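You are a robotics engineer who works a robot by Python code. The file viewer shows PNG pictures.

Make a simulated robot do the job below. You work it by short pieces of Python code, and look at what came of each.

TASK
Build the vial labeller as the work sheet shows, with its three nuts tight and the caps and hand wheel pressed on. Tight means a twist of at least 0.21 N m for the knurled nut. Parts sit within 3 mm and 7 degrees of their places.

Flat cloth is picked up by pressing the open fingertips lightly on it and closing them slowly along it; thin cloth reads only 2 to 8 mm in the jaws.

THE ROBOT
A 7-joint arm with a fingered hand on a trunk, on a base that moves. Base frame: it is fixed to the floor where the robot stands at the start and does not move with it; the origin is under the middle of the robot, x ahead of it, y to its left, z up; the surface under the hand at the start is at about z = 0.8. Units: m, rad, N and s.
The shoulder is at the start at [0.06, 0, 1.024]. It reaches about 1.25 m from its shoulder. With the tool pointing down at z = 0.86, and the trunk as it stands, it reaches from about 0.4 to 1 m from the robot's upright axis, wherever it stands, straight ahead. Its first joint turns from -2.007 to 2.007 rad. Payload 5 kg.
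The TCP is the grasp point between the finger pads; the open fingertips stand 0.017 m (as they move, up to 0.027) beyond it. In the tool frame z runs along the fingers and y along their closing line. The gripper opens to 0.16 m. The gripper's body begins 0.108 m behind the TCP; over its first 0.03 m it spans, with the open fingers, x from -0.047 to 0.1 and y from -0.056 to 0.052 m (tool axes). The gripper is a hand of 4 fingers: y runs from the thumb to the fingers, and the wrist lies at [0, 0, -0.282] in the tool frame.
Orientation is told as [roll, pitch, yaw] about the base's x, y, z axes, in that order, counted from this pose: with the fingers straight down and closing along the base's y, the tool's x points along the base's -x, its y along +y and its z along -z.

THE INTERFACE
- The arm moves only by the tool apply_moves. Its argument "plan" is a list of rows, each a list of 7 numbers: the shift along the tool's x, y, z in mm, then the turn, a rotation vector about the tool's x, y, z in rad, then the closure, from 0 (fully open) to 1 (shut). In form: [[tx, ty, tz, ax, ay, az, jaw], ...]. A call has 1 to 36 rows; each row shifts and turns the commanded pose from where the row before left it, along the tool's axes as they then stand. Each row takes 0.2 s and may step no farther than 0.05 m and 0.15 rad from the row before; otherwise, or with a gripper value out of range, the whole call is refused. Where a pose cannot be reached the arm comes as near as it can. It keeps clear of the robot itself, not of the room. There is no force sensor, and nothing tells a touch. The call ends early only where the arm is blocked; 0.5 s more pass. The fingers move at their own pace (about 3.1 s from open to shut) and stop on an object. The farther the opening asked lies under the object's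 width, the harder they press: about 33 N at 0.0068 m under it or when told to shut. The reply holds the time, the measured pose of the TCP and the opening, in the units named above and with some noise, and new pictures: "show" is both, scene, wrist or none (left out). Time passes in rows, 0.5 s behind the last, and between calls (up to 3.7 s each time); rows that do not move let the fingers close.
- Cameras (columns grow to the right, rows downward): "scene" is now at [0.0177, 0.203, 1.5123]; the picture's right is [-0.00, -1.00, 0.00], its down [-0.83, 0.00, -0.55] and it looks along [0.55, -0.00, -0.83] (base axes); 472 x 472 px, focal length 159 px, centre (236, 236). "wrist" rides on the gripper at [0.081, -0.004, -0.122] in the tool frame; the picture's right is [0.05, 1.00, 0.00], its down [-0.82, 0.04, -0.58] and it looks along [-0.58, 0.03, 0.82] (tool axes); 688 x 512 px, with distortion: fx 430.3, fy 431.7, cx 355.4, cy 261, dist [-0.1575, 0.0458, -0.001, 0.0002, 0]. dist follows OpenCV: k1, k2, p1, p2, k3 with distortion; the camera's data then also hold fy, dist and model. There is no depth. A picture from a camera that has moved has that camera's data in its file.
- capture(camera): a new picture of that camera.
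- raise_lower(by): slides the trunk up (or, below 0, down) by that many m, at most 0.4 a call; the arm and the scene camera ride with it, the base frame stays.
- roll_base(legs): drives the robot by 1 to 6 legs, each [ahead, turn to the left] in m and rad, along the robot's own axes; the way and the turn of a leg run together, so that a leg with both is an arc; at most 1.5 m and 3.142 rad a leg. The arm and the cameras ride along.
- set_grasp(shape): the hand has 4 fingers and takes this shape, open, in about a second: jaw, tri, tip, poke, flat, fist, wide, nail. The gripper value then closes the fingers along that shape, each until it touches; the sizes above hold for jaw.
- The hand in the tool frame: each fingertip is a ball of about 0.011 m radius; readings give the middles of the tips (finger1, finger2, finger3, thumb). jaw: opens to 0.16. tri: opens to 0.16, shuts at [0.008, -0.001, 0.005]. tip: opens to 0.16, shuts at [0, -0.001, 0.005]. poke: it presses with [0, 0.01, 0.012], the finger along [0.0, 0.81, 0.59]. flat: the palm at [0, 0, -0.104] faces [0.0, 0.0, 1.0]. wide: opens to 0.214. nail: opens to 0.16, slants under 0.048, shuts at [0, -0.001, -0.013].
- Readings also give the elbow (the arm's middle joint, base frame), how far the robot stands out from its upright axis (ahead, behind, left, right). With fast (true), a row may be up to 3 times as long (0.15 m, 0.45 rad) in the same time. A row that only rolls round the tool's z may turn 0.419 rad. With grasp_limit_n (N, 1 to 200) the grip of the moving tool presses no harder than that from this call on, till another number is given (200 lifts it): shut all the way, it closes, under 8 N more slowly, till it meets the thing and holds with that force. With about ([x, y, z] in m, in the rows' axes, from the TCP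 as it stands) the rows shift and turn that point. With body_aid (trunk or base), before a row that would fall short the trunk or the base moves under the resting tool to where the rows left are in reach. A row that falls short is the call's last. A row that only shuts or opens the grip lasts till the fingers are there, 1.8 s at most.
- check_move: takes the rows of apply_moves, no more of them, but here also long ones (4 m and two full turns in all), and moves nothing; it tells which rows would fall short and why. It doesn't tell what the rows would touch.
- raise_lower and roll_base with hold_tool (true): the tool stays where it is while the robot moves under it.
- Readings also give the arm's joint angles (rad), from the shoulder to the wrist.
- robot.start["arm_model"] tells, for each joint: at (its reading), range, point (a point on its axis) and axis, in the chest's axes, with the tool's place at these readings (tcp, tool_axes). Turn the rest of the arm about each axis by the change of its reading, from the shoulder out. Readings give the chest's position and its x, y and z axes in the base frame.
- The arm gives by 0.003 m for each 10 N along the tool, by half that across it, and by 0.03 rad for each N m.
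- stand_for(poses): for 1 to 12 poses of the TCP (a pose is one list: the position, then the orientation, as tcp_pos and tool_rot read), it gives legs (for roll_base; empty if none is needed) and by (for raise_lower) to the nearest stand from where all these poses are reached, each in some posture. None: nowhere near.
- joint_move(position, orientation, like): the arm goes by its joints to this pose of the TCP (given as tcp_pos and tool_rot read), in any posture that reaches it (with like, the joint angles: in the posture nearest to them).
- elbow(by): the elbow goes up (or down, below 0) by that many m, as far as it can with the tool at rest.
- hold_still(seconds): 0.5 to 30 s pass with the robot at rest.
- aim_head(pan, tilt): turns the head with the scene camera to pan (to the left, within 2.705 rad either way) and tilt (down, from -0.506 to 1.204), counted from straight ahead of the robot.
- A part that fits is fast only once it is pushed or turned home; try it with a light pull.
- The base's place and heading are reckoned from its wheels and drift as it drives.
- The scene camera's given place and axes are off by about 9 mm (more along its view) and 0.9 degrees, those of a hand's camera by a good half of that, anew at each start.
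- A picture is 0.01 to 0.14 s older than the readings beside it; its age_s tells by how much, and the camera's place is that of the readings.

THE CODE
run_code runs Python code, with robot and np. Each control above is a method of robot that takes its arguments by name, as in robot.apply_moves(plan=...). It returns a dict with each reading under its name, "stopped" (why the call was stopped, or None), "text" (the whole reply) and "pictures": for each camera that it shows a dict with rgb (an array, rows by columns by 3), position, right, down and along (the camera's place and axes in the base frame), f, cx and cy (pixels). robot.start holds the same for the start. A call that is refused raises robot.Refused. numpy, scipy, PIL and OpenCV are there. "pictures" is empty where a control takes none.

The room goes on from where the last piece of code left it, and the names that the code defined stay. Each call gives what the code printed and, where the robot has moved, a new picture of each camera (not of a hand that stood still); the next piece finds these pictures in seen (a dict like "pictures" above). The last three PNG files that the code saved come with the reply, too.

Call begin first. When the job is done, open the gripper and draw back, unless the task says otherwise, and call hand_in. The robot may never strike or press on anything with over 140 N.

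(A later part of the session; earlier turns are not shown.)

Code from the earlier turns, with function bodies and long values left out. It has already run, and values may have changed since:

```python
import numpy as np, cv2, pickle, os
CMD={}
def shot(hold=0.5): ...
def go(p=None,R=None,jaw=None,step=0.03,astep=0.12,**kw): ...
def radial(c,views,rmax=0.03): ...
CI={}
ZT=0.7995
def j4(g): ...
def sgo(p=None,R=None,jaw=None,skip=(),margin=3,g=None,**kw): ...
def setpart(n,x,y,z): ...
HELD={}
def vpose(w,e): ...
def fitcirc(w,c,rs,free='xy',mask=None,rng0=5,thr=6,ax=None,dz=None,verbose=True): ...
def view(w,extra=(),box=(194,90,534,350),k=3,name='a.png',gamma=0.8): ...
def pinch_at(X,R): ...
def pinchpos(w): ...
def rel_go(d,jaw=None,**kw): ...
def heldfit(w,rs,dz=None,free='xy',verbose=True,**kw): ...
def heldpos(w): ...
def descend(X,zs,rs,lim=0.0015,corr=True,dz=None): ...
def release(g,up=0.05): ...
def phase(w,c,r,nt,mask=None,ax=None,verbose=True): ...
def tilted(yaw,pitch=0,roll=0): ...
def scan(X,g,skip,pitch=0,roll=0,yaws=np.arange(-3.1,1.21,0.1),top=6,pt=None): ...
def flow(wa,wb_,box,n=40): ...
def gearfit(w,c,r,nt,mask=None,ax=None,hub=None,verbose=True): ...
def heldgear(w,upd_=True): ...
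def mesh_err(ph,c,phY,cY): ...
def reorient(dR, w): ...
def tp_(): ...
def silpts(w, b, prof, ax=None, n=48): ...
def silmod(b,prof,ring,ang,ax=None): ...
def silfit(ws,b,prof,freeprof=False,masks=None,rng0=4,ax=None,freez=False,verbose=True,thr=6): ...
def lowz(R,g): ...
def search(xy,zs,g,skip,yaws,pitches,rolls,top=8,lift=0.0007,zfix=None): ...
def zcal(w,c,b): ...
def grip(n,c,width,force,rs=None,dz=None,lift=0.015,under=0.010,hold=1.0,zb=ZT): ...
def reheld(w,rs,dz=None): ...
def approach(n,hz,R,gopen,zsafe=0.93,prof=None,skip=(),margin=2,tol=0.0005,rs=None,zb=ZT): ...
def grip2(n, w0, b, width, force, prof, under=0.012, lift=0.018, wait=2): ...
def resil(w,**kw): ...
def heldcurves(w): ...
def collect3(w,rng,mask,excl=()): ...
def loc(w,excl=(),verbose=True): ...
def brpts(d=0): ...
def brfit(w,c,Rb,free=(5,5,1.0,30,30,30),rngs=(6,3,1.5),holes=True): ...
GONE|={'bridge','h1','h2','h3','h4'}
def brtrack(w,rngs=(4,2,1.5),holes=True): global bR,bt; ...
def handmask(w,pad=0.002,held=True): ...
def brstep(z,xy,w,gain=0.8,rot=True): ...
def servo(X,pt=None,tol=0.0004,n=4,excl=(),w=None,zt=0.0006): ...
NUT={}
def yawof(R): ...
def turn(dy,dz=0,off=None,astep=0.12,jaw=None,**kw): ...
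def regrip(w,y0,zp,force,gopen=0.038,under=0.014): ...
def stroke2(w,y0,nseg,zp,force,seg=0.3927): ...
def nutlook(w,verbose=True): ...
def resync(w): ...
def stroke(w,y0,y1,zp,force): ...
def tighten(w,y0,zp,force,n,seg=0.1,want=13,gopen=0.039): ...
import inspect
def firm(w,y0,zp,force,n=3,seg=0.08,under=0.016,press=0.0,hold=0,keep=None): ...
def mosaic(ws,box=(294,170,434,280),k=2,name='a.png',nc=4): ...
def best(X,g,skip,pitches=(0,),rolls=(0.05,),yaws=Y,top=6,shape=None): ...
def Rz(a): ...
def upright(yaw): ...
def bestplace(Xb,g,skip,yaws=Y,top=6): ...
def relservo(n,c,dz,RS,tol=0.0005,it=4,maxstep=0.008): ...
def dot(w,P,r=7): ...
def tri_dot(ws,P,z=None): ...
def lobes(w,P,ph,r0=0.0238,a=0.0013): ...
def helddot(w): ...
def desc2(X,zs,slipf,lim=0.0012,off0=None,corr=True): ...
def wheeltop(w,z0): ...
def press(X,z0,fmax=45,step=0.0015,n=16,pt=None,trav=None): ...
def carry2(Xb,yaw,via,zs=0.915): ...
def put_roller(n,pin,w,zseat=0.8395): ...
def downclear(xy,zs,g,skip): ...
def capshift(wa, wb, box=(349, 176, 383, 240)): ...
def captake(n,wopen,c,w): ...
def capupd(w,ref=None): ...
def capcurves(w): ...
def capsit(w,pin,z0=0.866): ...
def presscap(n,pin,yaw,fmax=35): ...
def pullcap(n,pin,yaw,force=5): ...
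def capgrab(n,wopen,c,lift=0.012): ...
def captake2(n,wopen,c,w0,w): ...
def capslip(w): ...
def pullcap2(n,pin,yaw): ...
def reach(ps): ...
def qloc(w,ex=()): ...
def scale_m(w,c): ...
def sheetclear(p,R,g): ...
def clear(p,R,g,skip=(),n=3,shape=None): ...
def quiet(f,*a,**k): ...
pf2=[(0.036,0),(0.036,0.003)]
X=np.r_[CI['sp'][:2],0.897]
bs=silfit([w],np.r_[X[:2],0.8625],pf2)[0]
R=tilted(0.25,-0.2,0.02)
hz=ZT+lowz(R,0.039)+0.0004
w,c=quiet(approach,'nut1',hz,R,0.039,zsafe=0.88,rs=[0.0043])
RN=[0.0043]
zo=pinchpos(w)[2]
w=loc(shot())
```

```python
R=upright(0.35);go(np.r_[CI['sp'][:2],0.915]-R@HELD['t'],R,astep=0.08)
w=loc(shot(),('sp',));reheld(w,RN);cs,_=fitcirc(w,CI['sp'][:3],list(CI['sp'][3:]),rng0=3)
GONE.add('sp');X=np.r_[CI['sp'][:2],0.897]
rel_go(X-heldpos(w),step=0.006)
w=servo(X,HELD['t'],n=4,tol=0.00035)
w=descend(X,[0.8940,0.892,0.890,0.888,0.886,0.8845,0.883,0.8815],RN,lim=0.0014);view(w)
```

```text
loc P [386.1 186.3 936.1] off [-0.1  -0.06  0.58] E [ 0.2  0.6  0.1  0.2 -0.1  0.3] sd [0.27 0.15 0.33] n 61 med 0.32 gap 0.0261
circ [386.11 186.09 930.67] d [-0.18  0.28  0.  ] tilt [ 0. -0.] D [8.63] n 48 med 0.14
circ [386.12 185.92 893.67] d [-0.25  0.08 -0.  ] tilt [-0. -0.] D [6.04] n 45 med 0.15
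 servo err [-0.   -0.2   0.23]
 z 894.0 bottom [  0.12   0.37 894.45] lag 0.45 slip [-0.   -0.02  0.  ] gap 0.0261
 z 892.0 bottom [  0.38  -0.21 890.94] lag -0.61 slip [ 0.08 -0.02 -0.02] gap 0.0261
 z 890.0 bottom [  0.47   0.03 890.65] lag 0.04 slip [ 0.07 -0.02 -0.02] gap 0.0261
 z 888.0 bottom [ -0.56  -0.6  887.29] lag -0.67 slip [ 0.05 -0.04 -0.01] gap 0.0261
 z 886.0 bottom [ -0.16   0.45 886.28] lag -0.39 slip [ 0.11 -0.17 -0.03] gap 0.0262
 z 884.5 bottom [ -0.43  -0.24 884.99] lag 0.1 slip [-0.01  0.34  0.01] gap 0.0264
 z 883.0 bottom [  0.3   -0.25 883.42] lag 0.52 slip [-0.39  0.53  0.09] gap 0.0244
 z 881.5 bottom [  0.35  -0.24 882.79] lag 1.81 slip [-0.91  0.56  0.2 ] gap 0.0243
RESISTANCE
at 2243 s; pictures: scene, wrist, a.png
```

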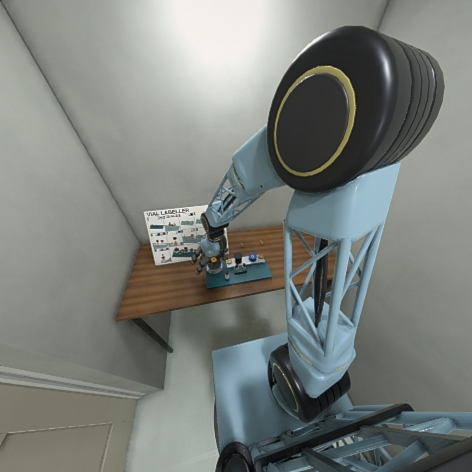

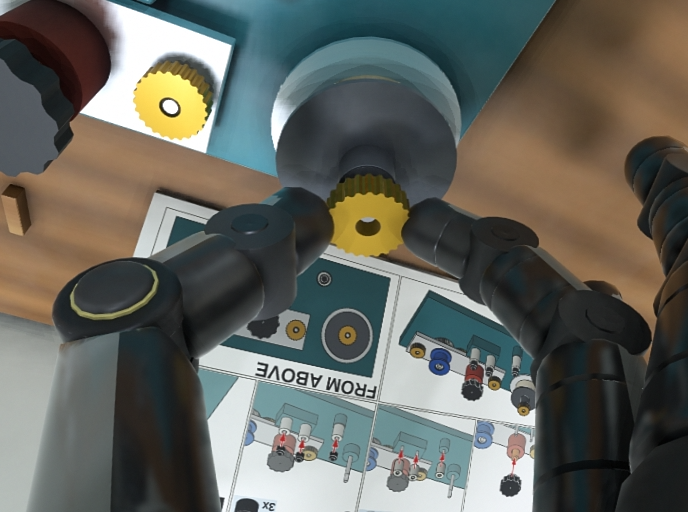

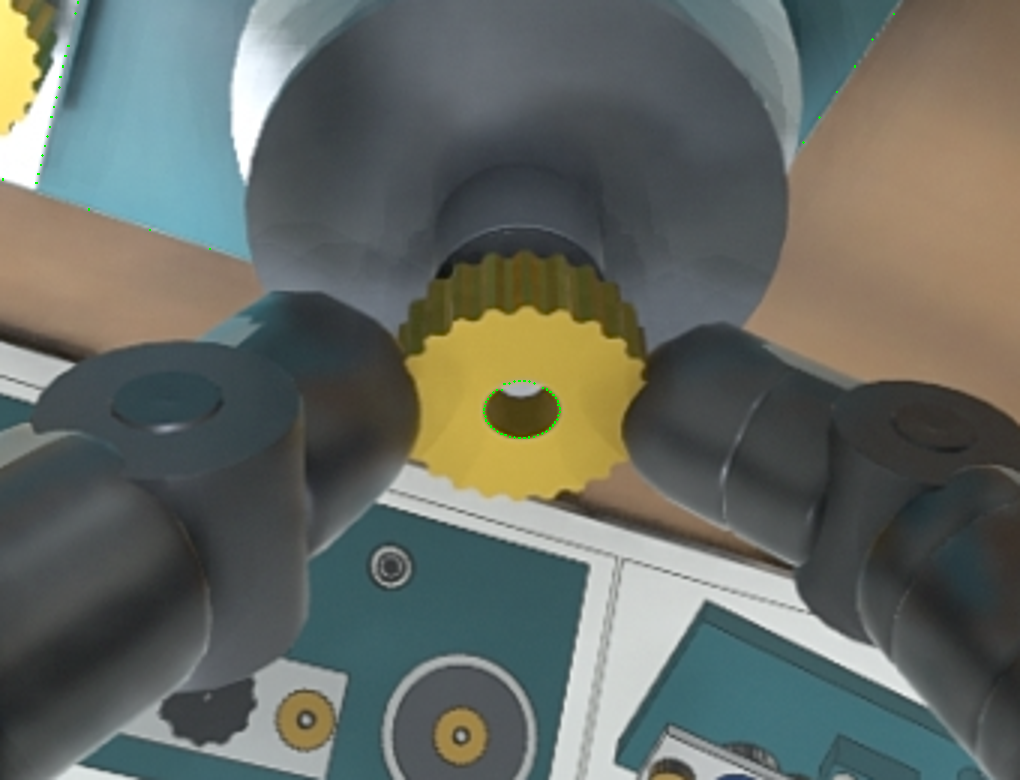

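```python
rel_go([0,0,0.0015]);w=release(0.040,0.015);w=loc(shot());resync(w)
NUT['P']=np.array(CI['sp'][:3]);NUT['top']=0.899
R=tilted(0.35,0,0.05);go(pinch_at([*NUT['P'][:2],0.91],R),R,astep=0.06)
w=nutlook(loc(shot()));resync(w)
w=servo(np.r_[NUT['P'][:2],0.905],n=1,tol=0.001)
rel_go([0,0,-0.012],step=0.005);w=nutlook(loc(shot()))
HELD.clear()
w=stroke(w,1.1,-2.1,NUT['top']-0.006,12);view(w)
```

```text
tips [[30.0, 125.0, -16.0], [-0.0, 32.0, 6.0], [-30.0, 125.0, -15.0], [0.0, -33.0, 4.0]] 0.0409
loc P [386.  186.3 917.3] off [-0.25  0.03 -0.4 ] E [ 0.3  0.4  0.2 -0.  -0.3  0.4] sd [0.24 0.12 0.3 ] n 66 med 0.31 gap 0.0409
loc P [386.7 185.7 915.7] off [ 0.48 -0.44  0.66] E [ 0.2 -0.5 -0.3 -0.4 -0.1  0.6] sd [0.21 0.13 0.34] n 80 med 0.37 gap 0.0409
yaw 0.3467 lagyaw -3.3 top 899.78 lat 0.40 ph 0.474 pinch [ 0.68 -0.78 10.88] offz 0.66 gap 40.9 q7 -1.578
 servo err [-0.46  0.53 -5.64]
 servo err [-0.83  0.44 -0.49]
loc P [387.4 186.1 898.8] off [ 0.86  0.06 -0.09] E [ 0.5  0.2 -0.3 -0.3 -0.3  0.8] sd [0.19 0.11 0.24] n 76 med 0.26 gap 0.0409
yaw 0.3472 lagyaw 0.5 top 899.29 lat 0.01 ph 0.473 pinch [ 1.1  -0.1  -5.52] offz -0.09 gap 40.9 q7 -1.574
top 899.42->900.22 slip 0.47 gap 25.9 lag open 2 end 2 offz -0.6 -1.7 pinch [-0.3 -1.8 -1.8] q7 -2.241
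at 2265 s; pictures: scene, wrist, a.png
```

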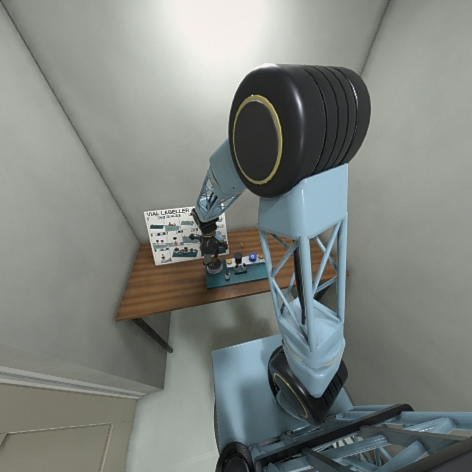

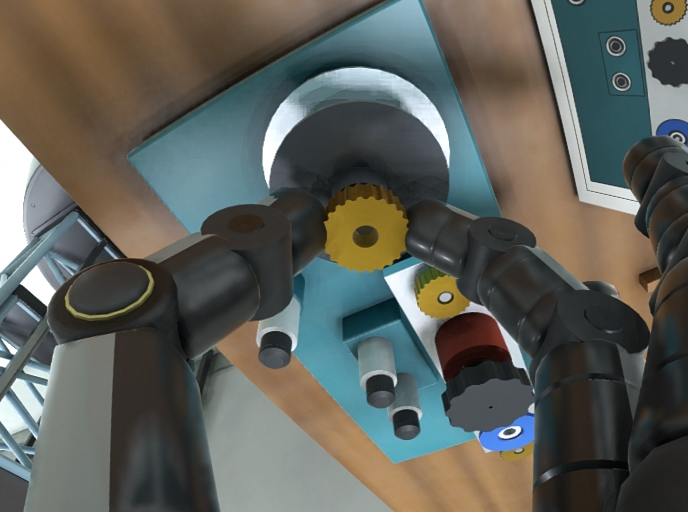

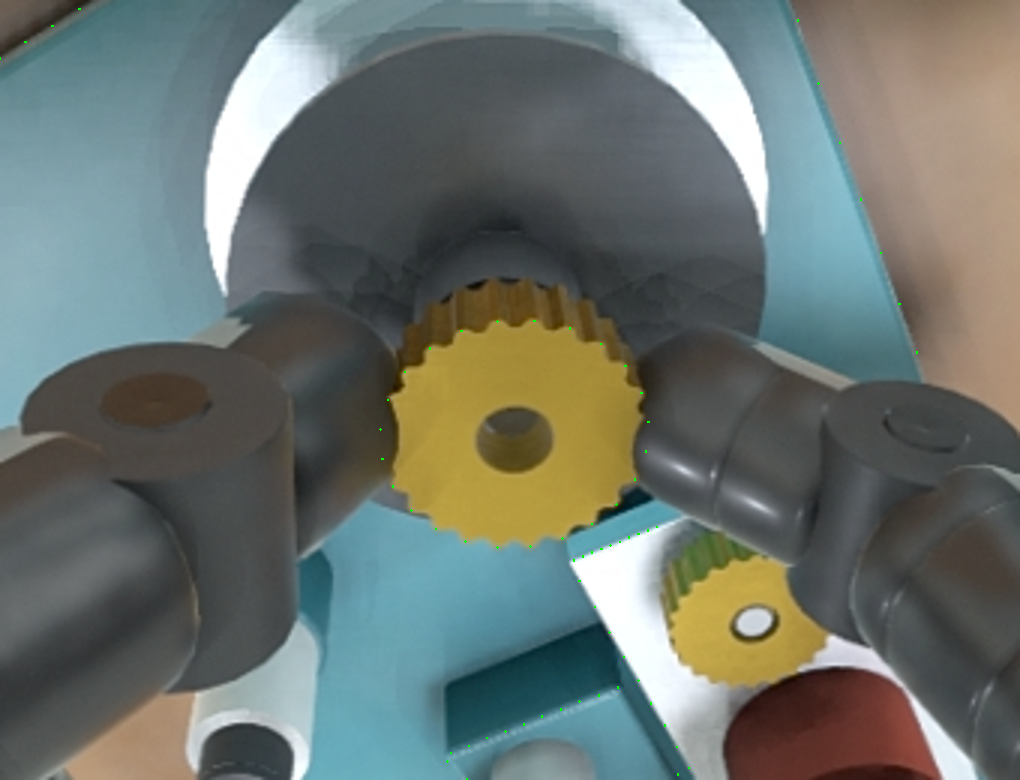

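```python
go(jaw=j4(0.039));w=nutlook(loc(shot(1.0)));view(w,name='b.png',box=(304,160,434,290),k=5)
turn(2.45,0,w['off'],astep=0.15);w=nutlook(loc(shot()));view(w,box=(304,160,434,290),k=5)
```

```text
loc P [386.6 183.8 898.2] off [ 0.4  -2.68 -0.46] E [-0.3 -1.  -0.6  0.2  0.   0.6] sd [0.15 0.22 0.25] n 130 med 0.45 gap 0.0402
yaw -2.0974 lagyaw 2.6 top 899.79 lat 0.30 ph 0.726 pinch [-0.4  -1.79 -6.59] offz -0.46 gap 40.2 q7 0.916
loc P [387.5 188.3 898.1] off [ 0.43 -1.89 -0.54] E [ 0.8  0.7 -0.4 -0.2 -0.4  0.9] sd [0.2  0.12 0.25] n 77 med 0.34 gap 0.0402
yaw 0.3572 lagyaw 7.2 top 898.63 lat 0.03 ph 0.732 pinch [ 1.28  2.18 -5.51] offz -0.54 gap 40.2 q7 -1.449
at 2272 s; pictures: scene, wrist, b.png, a.png
```

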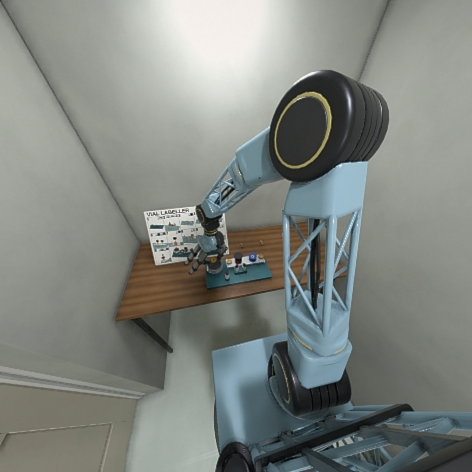

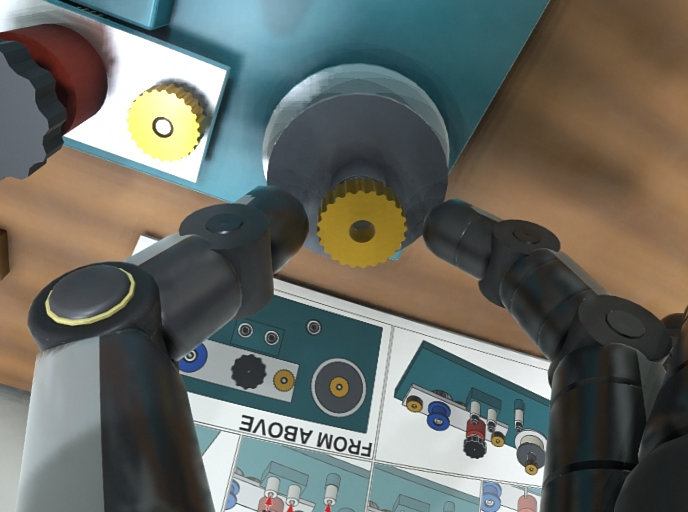

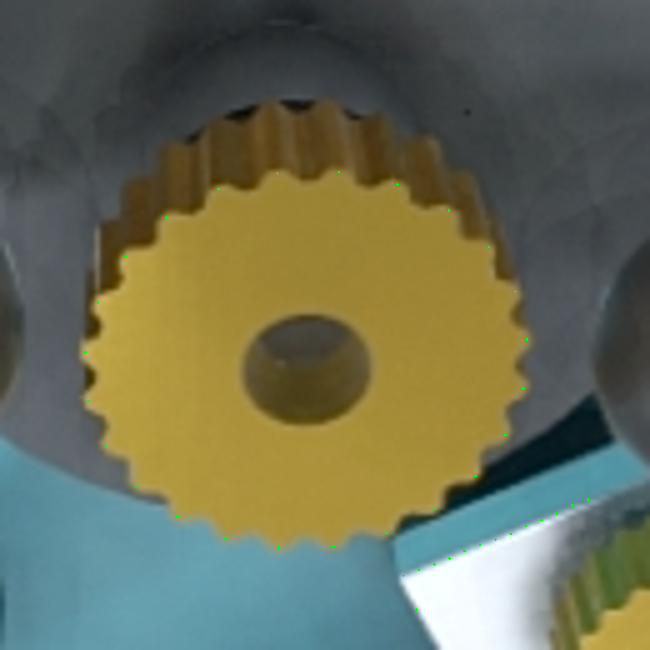

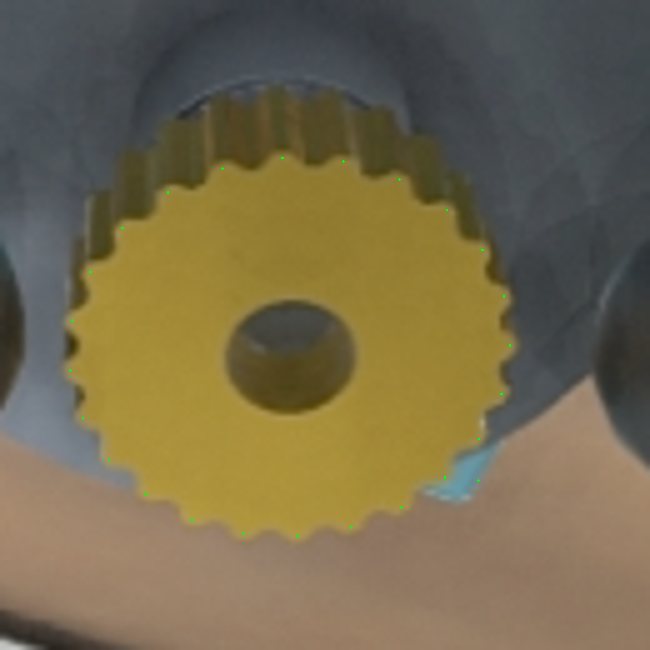

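```python
def stroke3(w,y0,nseg,seg,zp,force):
    wa=regrip(w,y0,zp,force);w=wa;off=wa['open']['off'].copy();tops=[];lags=[]
    for i in range(nseg):
        turn(-seg,-seg*0.000199,w['off'] if i else off);w=nutlook(loc(shot(0),verbose=False),False);e=(NUT['P']-pinchpos(w))*[1,1,0];tops.append(round(NUT['top']*1000,2));lags.append(round(w['lag']-wa['open']['lag']))
        if np.linalg.norm(e)>0.0006 and i<nseg-1: rel_go(np.clip(e,-0.0015,0.0015)*0.8)
        if len(lags) and lags[-1]>12: break
    print('tops',tops,'lags',lags,'end pinch',((pinchpos(w)-NUT['P'])*1000).round(1),'gap',w['gap']);return w
for k in range(4):
    w=stroke3(w,1.1,4,0.8,NUT['top']-0.0065,12)
    if NUT['top']<0.8962: break
go(jaw=j4(0.039));w=nutlook(loc(shot(1.0),verbose=False));turn(0.35-yawof(CMD['R']),0,w['off'],astep=0.15);w=nutlook(loc(shot()));view(w,box=(304,160,434,290),k=5)
```

```text
tops [np.float64(898.92), np.float64(899.16), np.float64(898.66), np.float64(898.73)] lags [2, 3, 2, 4] end pinch [ 0.1 -0.2 -1.5] gap 0.025
tops [np.float64(898.03), np.float64(898.9), np.float64(898.17), np.float64(899.35)] lags [0, -5, -6, -1] end pinch [-0.2 -1.2 -2.6] gap 0.0231
tops [np.float64(897.49), np.float64(898.13), np.float64(897.53), np.float64(898.86)] lags [6, 7, 4, -2] end pinch [-0.5 -1.6 -2. ] gap 0.0262
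tops [np.float64(897.73), np.float64(897.0), np.float64(896.89), np.float64(898.04)] lags [2, 2, 1, -1] end pinch [-0.1 -1.4 -2.2] gap 0.0248
yaw -2.1011 lagyaw -1.1 top 897.58 lat 0.35 ph 0.938 pinch [-0.75 -2.13 -6.28] offz 1.82 gap 39.9 q7 0.934
loc P [388.6 190.1 897.3] off [ 1.35 -1.32  2.77] E [ 1.  -0.3 -0.1 -0.5 -0.5  1.1] sd [0.2  0.11 0.25] n 79 med 0.3 gap 0.04
yaw 0.3528 lagyaw 2.8 top 896.15 lat 0.16 ph 0.937 pinch [ 2.45  3.78 -3.91] offz 2.77 gap 40.0 q7 -1.433
at 2352 s; pictures: scene, wrist, a.png
```

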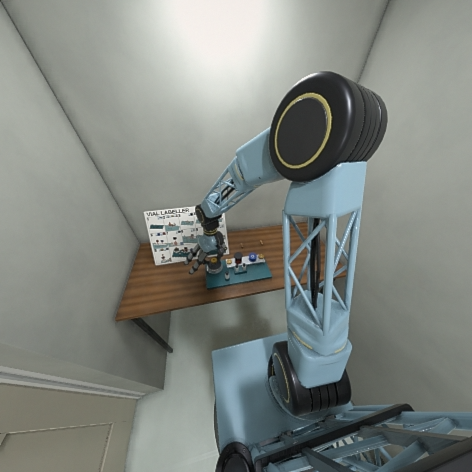

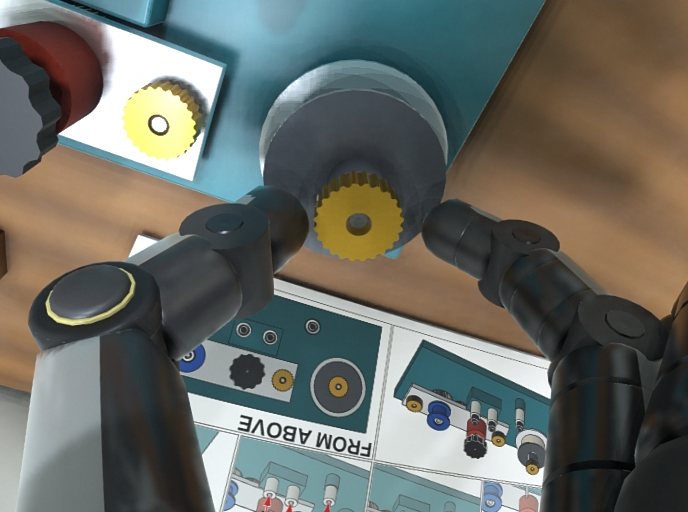

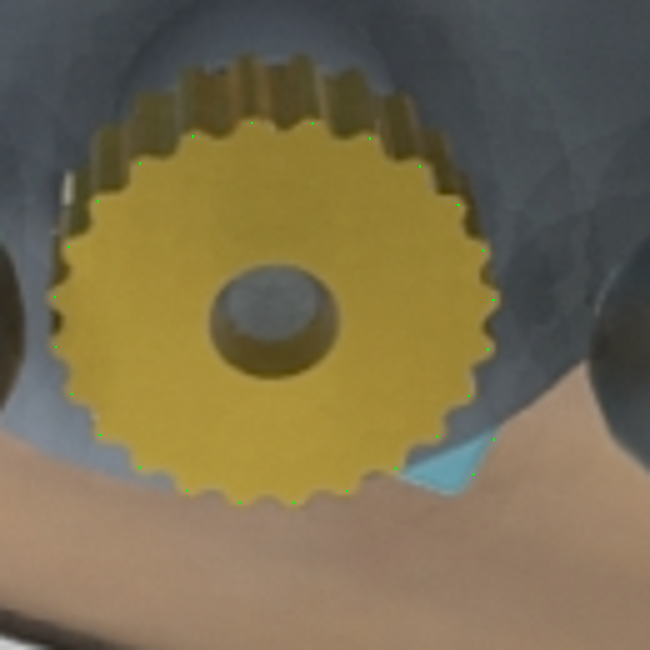

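```python
def back(w,y,g=0.045):
    go(jaw=j4(g));w=loc(shot(0.5),verbose=False);resync(w)
    y0=yawof(CMD['R']);n=int(np.ceil(abs(y-y0)/1.2))
    for k in range(1,n+1):
        R=tilted(y0+(y-y0)*k/n,0,0.05);go(pinch_at([*NUT['P'][:2],pinchpos(w)[2]],R),R,astep=0.14);w=loc(shot(0),verbose=False);resync(w)
    return nutlook(w,False)
for k in range(2):
    w=back(w,1.08)
    w=stroke3(w,1.1,4,0.8,0.8895-0.0006*k,12)
w=back(w,0.35);w=nutlook(loc(shot()));view(w,box=(304,160,434,290),k=5)
```

```text
tops [np.float64(896.5), np.float64(896.69), np.float64(896.03), np.float64(897.8)] lags [4, 6, 4, 0] end pinch [-0.7 -1.3 -5. ] gap 0.024
tops [np.float64(895.77), np.float64(895.85), np.float64(895.7), np.float64(896.71)] lags [1, 1, 1, 2] end pinch [-0.5 -1.1 -5.4] gap 0.0252
loc P [385.8 187.3 894.2] off [-0.09  0.08 -0.49] E [ 0.7  0.1 -0.3 -0.4 -0.3  0.9] sd [0.19 0.1  0.22] n 83 med 0.27 gap 0.0452
yaw 0.3479 lagyaw -2.4 top 895.01 lat 0.01 ph 0.956 pinch [-0.48  1.15 -5.87] offz -0.49 gap 45.2 q7 -1.438
at 2402 s; pictures: scene, wrist, a.png
```

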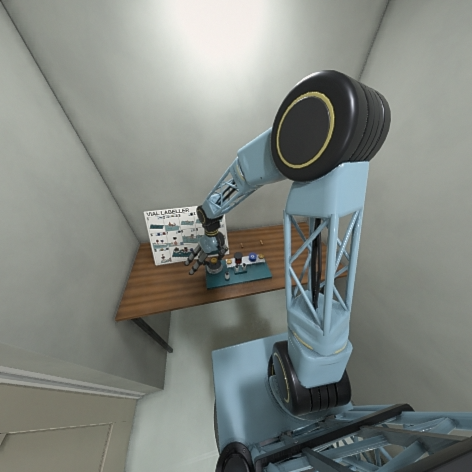

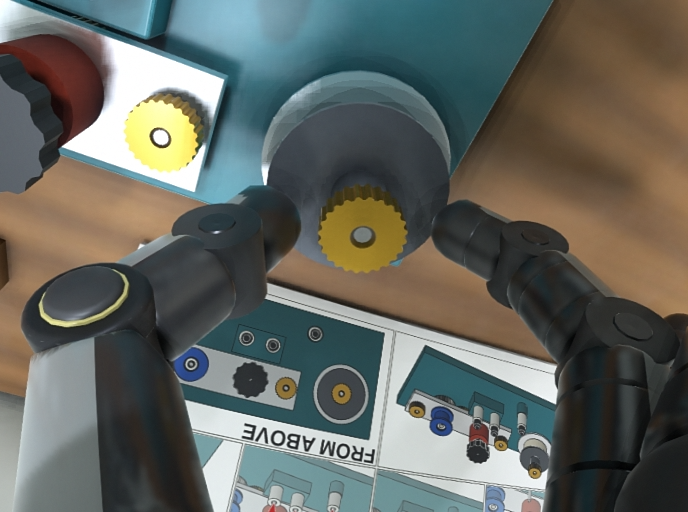

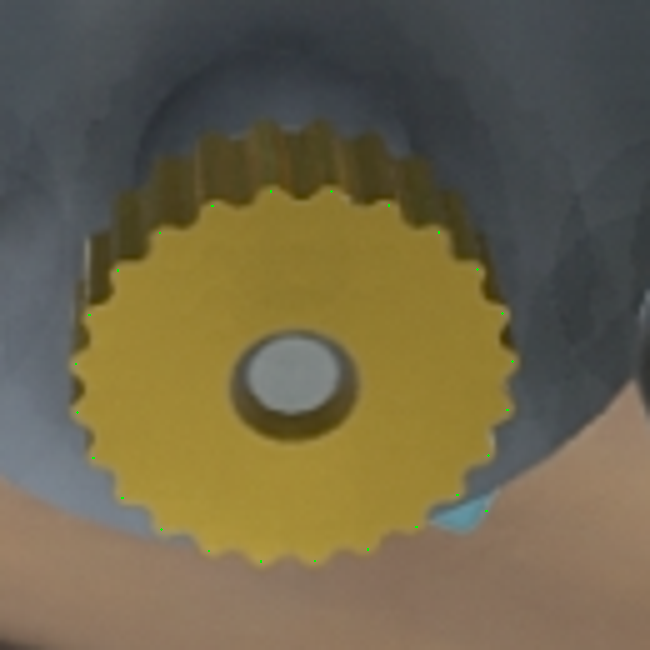

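```python
def fine(w,y0,n,seg,force,zp,want=16,under=0.02):
    wa=regrip(w,y0,zp,force,under=under);w=wa;l0=wa['open']['lag'];rows=[];tot=0;ph=wa['open']['ph'];slow=0
    for i in range(n):
        turn(-seg,0,w['off']);w=nutlook(loc(shot(0),verbose=False),False);d=(((w['ph']-ph)*24/2/np.pi+0.72)%1-0.72)*2*np.pi/24;ph=w['ph'];tot+=d
        e=(NUT['P']-pinchpos(w))*[1,1,0];rows.append((round(w['lag']-l0),round(d,2),round(np.linalg.norm(e)*1000,1)))
        slow=slow+1 if abs(d)<seg*0.25 else 0
        if slow>=4 or np.linalg.norm(e)>0.003 or (i and min(rows[-1][0],rows[-2][0])>want): break
    print('(lag,nut step,offset)',[(a,float(b),float(c)) for a,b,c in rows]);print('nut turned',round(tot,2),'of',round(seg*len(rows),2),'tips',(w['tips'][[1,3]]*1000).round(1).tolist(),'offz',round((w['off'][2]-wa['open']['off'][2])*1000,1))
    lag=w['lag'];view(w,name='b.png',box=(284,160,454,290),k=5);go(jaw=j4(0.042));w=nutlook(loc(shot(1.2),verbose=False),False);print('spring-back',round(lag-w['lag'],1),'top',round(NUT['top']*1000,2),'ph change on opening',round(((w['ph']-ph)*24/2/np.pi+0.5)%1-0.5,2));return w
w=back(w,1.08)
w=fine(w,1.1,24,0.12,20,0.8875)
```

```text
(lag,nut step,offset) [(4, -0.08, 0.6), (2, -0.12, 0.6), (6, -0.12, 0.7), (4, -0.12, 0.7), (2, -0.12, 0.8), (2, -0.12, 0.8), (0, -0.12, 0.6), (6, -0.12, 0.6), (2, -0.12, 0.4), (3, -0.12, 0.6), (2, -0.12, 0.6), (2, -0.12, 0.7), (0, -0.12, 0.8), (3, -0.12, 1.0), (3, -0.12, 0.8), (3, -0.12, 0.9), (2, -0.12, 1.2), (-1, -0.12, 1.0), (5, -0.12, 1.3), (3, -0.12, 0.6), (1, -0.12, 0.5), (2, -0.12, 0.7), (1, -0.12, 1.4), (4, -0.12, 0.6)]
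nut turned -2.82 of 2.88 tips [[-0.1, 22.1, 5.3], [-0.1, -22.9, 1.9]] offz 0.6
spring-back -1.4 top 894.8 ph change on opening 0.01
at 2427 s; pictures: scene, wrist, b.png
```

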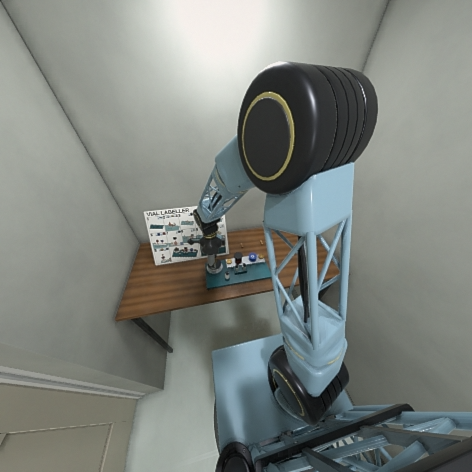

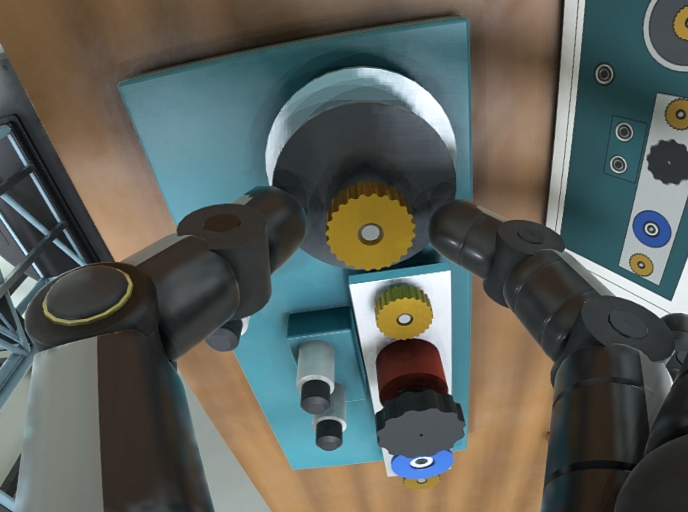

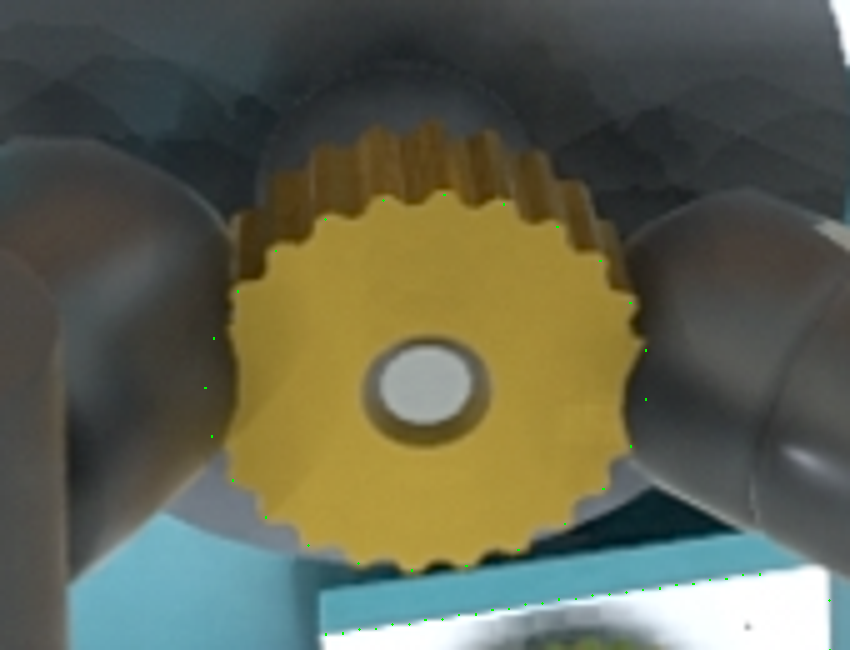

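```python
w=back(w,1.08)
w=fine(w,1.1,24,0.12,20,0.887)
```

```text
(lag,nut step,offset) [(-1, -0.13, 0.6), (1, -0.11, 0.1), (0, -0.12, 0.5), (2, -0.11, 0.5), (4, -0.1, 0.6), (3, -0.1, 0.2), (3, -0.08, 0.5), (3, -0.08, 0.3), (2, -0.05, 1.1), (4, -0.09, 0.8), (0, -0.11, 0.9), (4, -0.1, 1.1), (2, -0.09, 0.6), (5, -0.1, 1.1), (2, -0.1, 1.4), (1, -0.1, 1.1), (7, -0.08, 0.8), (4, -0.11, 1.5), (4, -0.09, 1.3), (7, -0.1, 1.9), (8, -0.11, 2.1), (5, -0.03, 3.0), (3, 0.0, 5.0)]
nut turned -2.08 of 2.76 tips [[0.5, 21.6, 6.3], [-0.5, -23.2, 3.5]] offz -0.5
spring-back 2.2 top 894.57 ph change on opening 0.03
at 2457 s; pictures: scene, wrist, b.png
```

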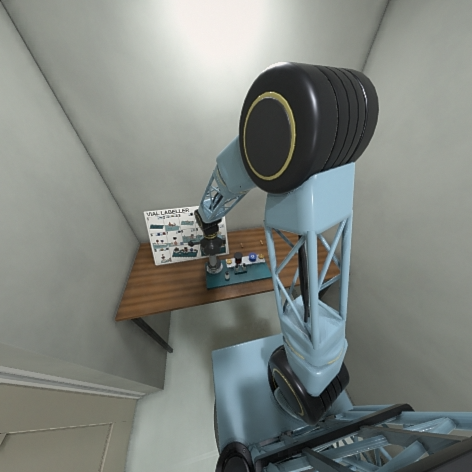

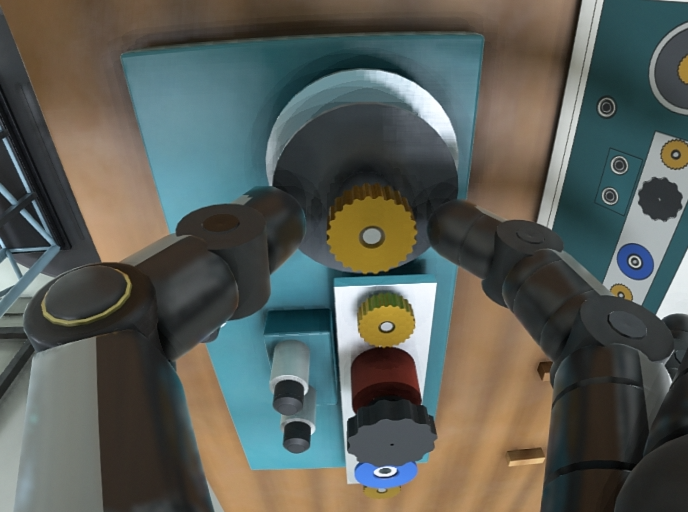

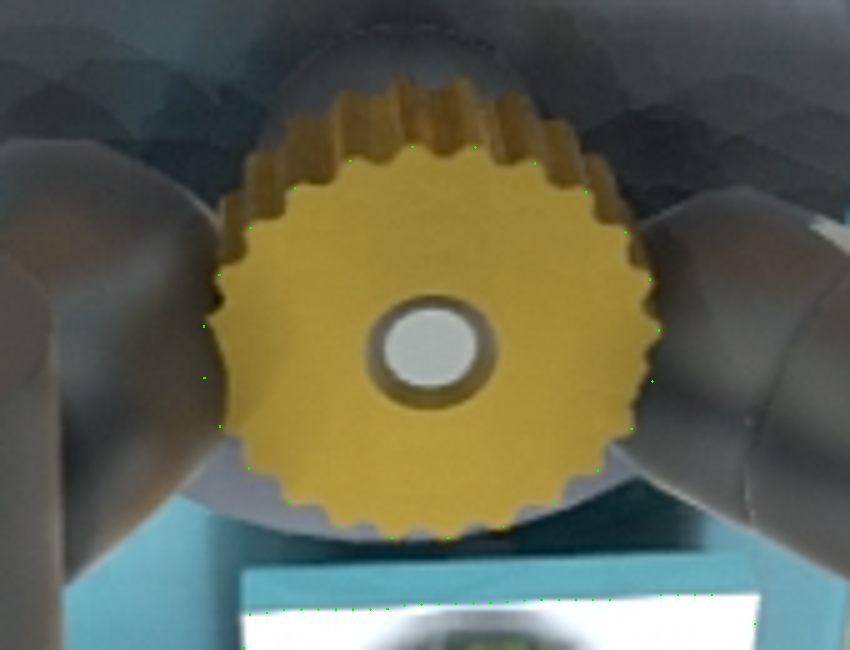

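```python
w=back(w,0.68)
w=fine(w,0.7,10,0.08,35,0.887,want=18,under=0.026)
```

```text
(lag,nut step,offset) [(8, -0.02, 0.3), (7, -0.0, 2.0), (9, 0.0, 2.2), (1, 0.0, 1.0)]
nut turned -0.02 of 0.32 tips [[-0.7, 19.4, 4.9], [0.1, -24.0, 2.6]] offz 0.6
spring-back 2.4 top 893.92 ph change on opening 0.04
at 2475 s; pictures: scene, wrist, b.png
```

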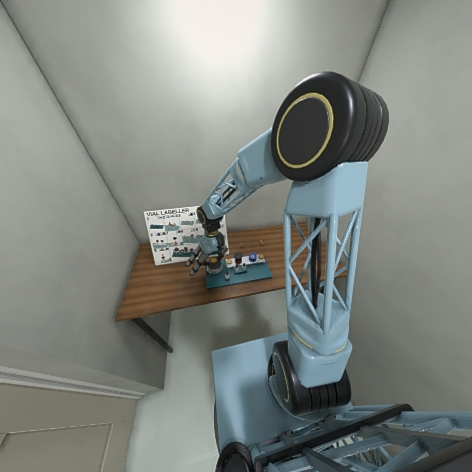

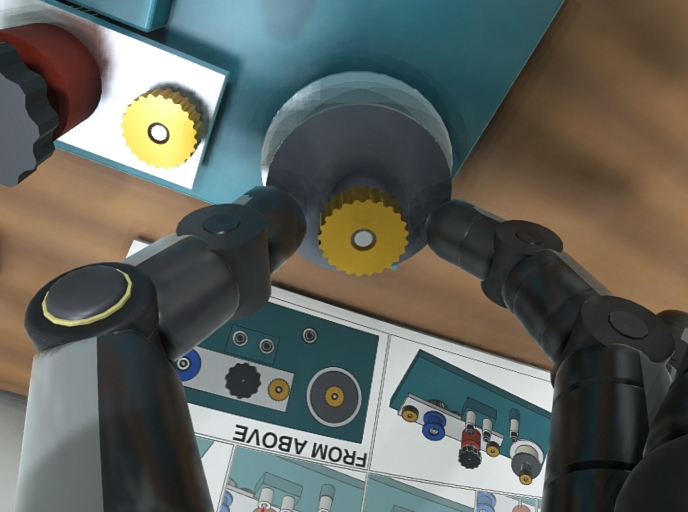

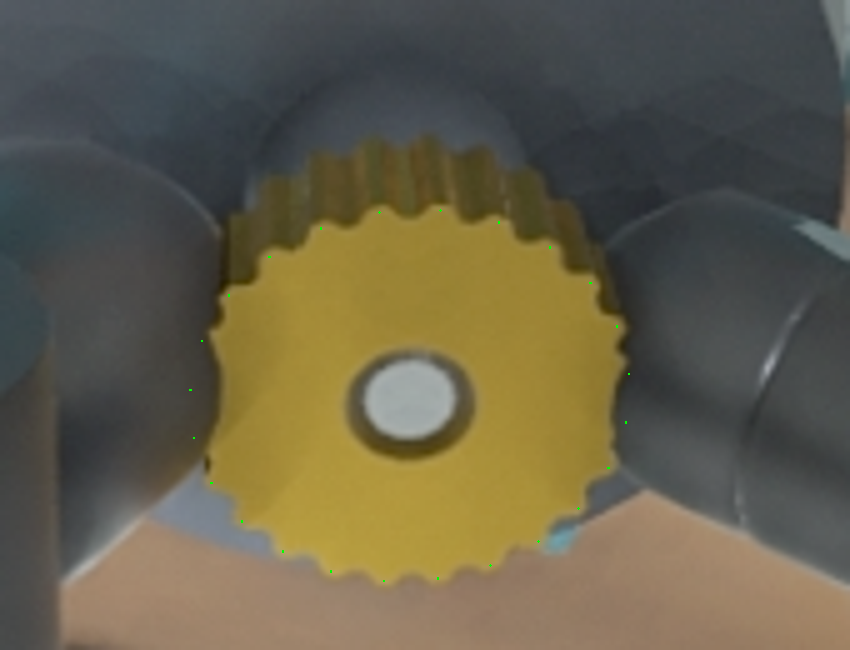

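```python
w=back(w,0.68);rel_go([0,0,0.005]);w=nutlook(loc(shot()))
w=firm(w,0.7,0.8945,30,n=8,seg=0.05,under=0.020,press=0.0)
mosaic(w['ws'])
```

```text
loc P [386.2 186.3 896.6] off [ 0.57  0.32 -1.29] E [ 0.4 -0.3 -0.8 -0.4 -0.4  0.6] sd [0.18 0.12 0.25] n 68 med 0.41 gap 0.0462
yaw 0.6765 lagyaw -3.8 top 894.36 lat 0.04 ph 0.261 pinch [ 0.06  0.17 -2.75] offz -1.29 gap 46.2 q7 -1.73
 open   lag   0.0 q7 -1.754 ph 0.26 pinch [0.2, 0.1, 0.6] offz -1.0 tips [[0.2, 29.6, 7.2], [-0.5, -30.8, 3.8]]
 closed lag   3.2 q7 -1.758 ph 0.26 pinch [0.6, 0.2, 0.1] offz -1.5 tips [[-0.2, 20.7, 6.1], [0.2, -24.0, 3.7]]
 step   lag   5.8 q7 -1.717 ph 0.20 pinch [0.6, 0.2, -0.1] offz -1.7 tips [[-0.2, 20.7, 6.1], [0.2, -24.0, 3.7]]
 step   lag   6.9 q7 -1.674 ph 0.19 pinch [0.4, -0.2, 0.1] offz -1.5 tips [[-0.2, 20.7, 6.1], [0.2, -23.8, 4.2]]
 step   lag   7.9 q7 -1.632 ph 0.17 pinch [0.8, -0.0, 0.0] offz -1.6 tips [[-0.2, 20.7, 6.1], [0.2, -23.8, 4.2]]
 step   lag   6.0 q7 -1.587 ph 0.20 pinch [1.2, 0.4, 0.8] offz -0.8 tips [[-0.2, 20.7, 6.1], [0.2, -23.8, 4.2]]
 step   lag   5.2 q7 -1.545 ph 0.20 pinch [1.5, 0.8, 1.9] offz 0.3 tips [[-0.2, 20.7, 6.1], [0.2, -23.8, 4.2]]
 step   lag   2.6 q7 -1.503 ph 0.19 pinch [2.0, 0.3, 1.3] offz -0.3 tips [[-0.2, 20.7, 6.1], [0.8, -23.0, 3.1]]
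 step   lag   0.1 q7 -1.445 ph 0.23 pinch [-0.1, 0.2, 5.2] offz 3.6 tips [[0.2, 19.0, 5.0], [-0.3, -21.9, 2.7]]
 step   lag   4.1 q7 -1.408 ph 0.21 pinch [-0.3, 1.6, 7.7] offz 6.1 tips [[0.0, 14.3, 4.4], [0.0, -14.8, 0.5]]
 open   lag  -2.0 q7 -1.403 ph 0.24 pinch [-0.5, -0.1, 2.2] offz 0.6 tips [[-0.3, 30.7, 5.3], [0.4, -33.4, 4.7]] top 895.2
at 2492 s; pictures: scene, wrist, a.png
```

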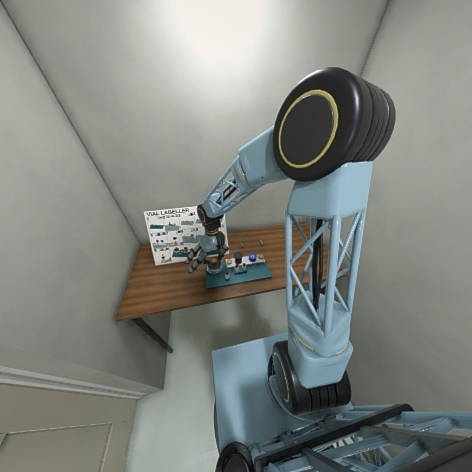

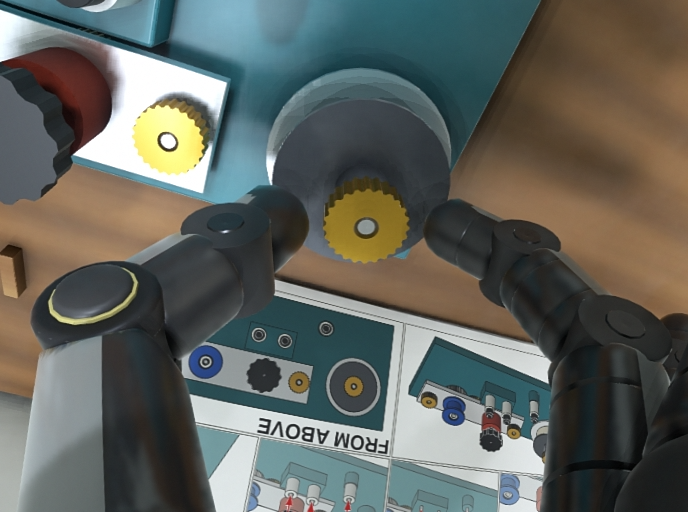

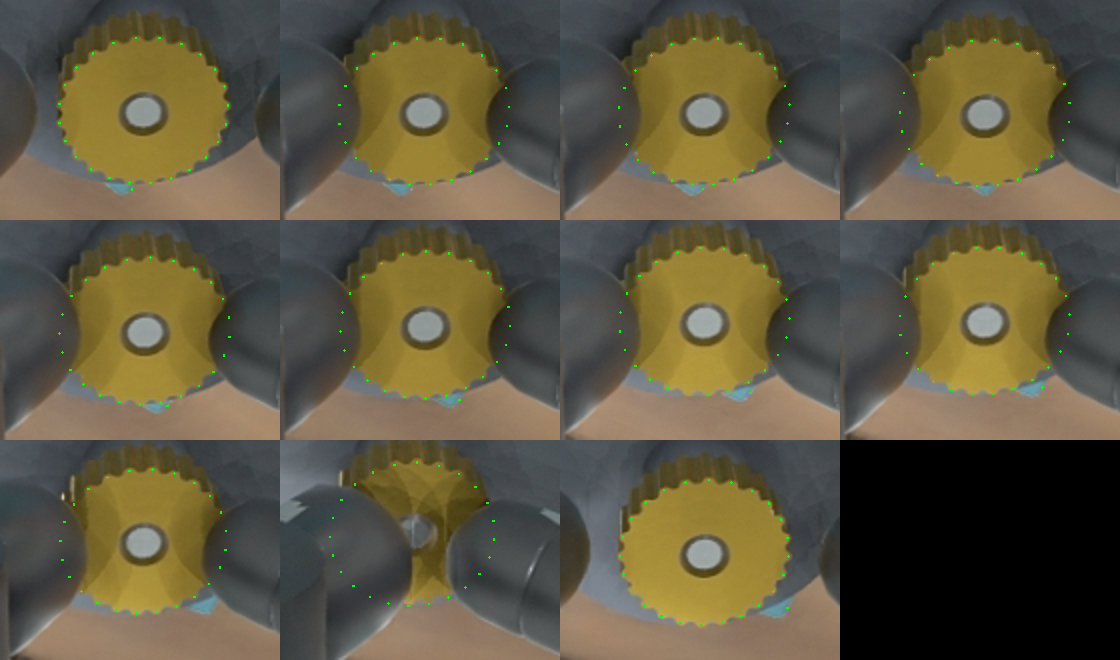

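```python
def firm2(w,y0,zp,force,n=8,seg=0.05,under=0.020,zpress=None):
    wa=regrip(w,y0,zp,force,under=under);l0=wa['open']['lag'];ws=[wa['open'],wa];w=wa
    def row(x): return f"lag {x['lag']-l0:5.1f} ph {(x['ph']*24/2/np.pi)%1:.2f} pinch {((pinchpos(x)-NUT['P'])*1000).round(1).tolist()} offz {(x['off'][2]-wa['open']['off'][2])*1000:.1f} tips {(x['tips'][[1,3]]*1000).round(1).tolist()}"
    print(' open  ',row(wa['open']));print(' closed',row(wa));dz=0
    if zpress:
        dz=zpress-(w['off'][2]-wa['open']['off'][2]);rel_go([0,0,-dz],step=0.002);w=nutlook(loc(shot(0.5),verbose=False),False);print(' press ',row(w));ws.append(w)
    off=w['off'].copy()
    for i in range(n):
        turn(-seg,0,off);w=nutlook(loc(shot(0),verbose=False),False);print(' step  ',row(w));ws.append(w)
        if np.hypot(*(pinchpos(w)-NUT['P'])[:2])>0.0035 or w['tips'][1][1]-w['tips'][3][1]<0.023 or w['lag']-l0>24: break
    if dz>0: rel_go([0,0,dz],step=0.003)
    go(jaw=j4(0.042));w2=nutlook(loc(shot(1.2),verbose=False),False);print(' open  ',row(w2),'top',round(NUT['top']*1000,2));ws.append(w2);w2['ws']=ws;return w2
NUT['top']=0.8942
w=back(w,0.68);rel_go([0,0,0.8995-pinchpos(w)[2]]);w=nutlook(loc(shot()))
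w=firm2(w,0.7,0.8995,30,n=8,seg=0.05,under=0.020,zpress=0.0065)
mosaic(w['ws'])
```

```text
loc P [386.3 186.3 904.3] off [-0.05  0.14 -0.24] E [ 0.1  0.  -0.2 -0.2 -0.1  0.4] sd [0.23 0.11 0.39] n 61 med 0.42 gap 0.0442
yaw 0.6757 lagyaw -3.5 top 895.22 lat 0.52 ph 0.245 pinch [ 0.57 -0.12  4.04] offz -0.24 gap 44.2 q7 -1.735
 open   lag   0.0 ph 0.25 pinch [0.5, -0.4, 5.8] offz 0.0 tips [[0.1, 29.1, 5.2], [0.1, -31.5, 3.7]]
 closed lag   0.8 ph 0.25 pinch [-0.0, -0.3, 7.7] offz 1.9 tips [[0.3, 18.9, 5.8], [0.1, -21.9, 2.7]]
 press  lag   0.9 ph 0.25 pinch [0.6, -0.1, 5.4] offz 4.2 tips [[-0.6, 20.5, 5.7], [0.1, -21.9, 2.7]]
 step   lag  -1.4 ph 0.23 pinch [0.9, -0.3, 5.8] offz 4.5 tips [[-0.6, 20.5, 5.7], [0.1, -21.9, 2.7]]
 step   lag   9.9 ph 0.22 pinch [0.6, -0.2, 6.2] offz 5.0 tips [[-0.6, 20.5, 5.7], [0.1, -21.9, 2.7]]
 step   lag   2.7 ph 0.22 pinch [0.7, -0.5, 5.9] offz 4.7 tips [[-0.6, 20.5, 5.7], [0.1, -21.9, 2.7]]
 step   lag   4.4 ph 0.22 pinch [1.0, -0.1, 6.2] offz 5.0 tips [[-0.6, 20.5, 5.7], [0.1, -21.9, 2.7]]
 step   lag   2.9 ph 0.23 pinch [0.5, -0.0, 6.3] offz 5.1 tips [[-0.6, 20.5, 5.7], [0.1, -21.9, 2.7]]
 step   lag   2.1 ph 0.22 pinch [0.5, -0.1, 5.9] offz 4.7 tips [[-0.6, 20.5, 5.7], [0.1, -21.9, 2.7]]
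 step   lag   2.3 ph 0.23 pinch [0.9, -0.3, 5.5] offz 4.2 tips [[-0.6, 20.5, 5.7], [0.1, -21.9, 2.7]]
 step   lag   0.8 ph 0.23 pinch [1.2, -0.2, 5.0] offz 3.8 tips [[-0.6, 20.5, 5.7], [0.1, -21.9, 2.7]]
 open   lag  -4.5 ph 0.23 pinch [1.1, -0.1, 5.3] offz -0.5 tips [[0.5, 32.0, 7.0], [0.0, -33.7, 4.8]] top 894.26
at 2512 s; pictures: scene, wrist, a.png
```

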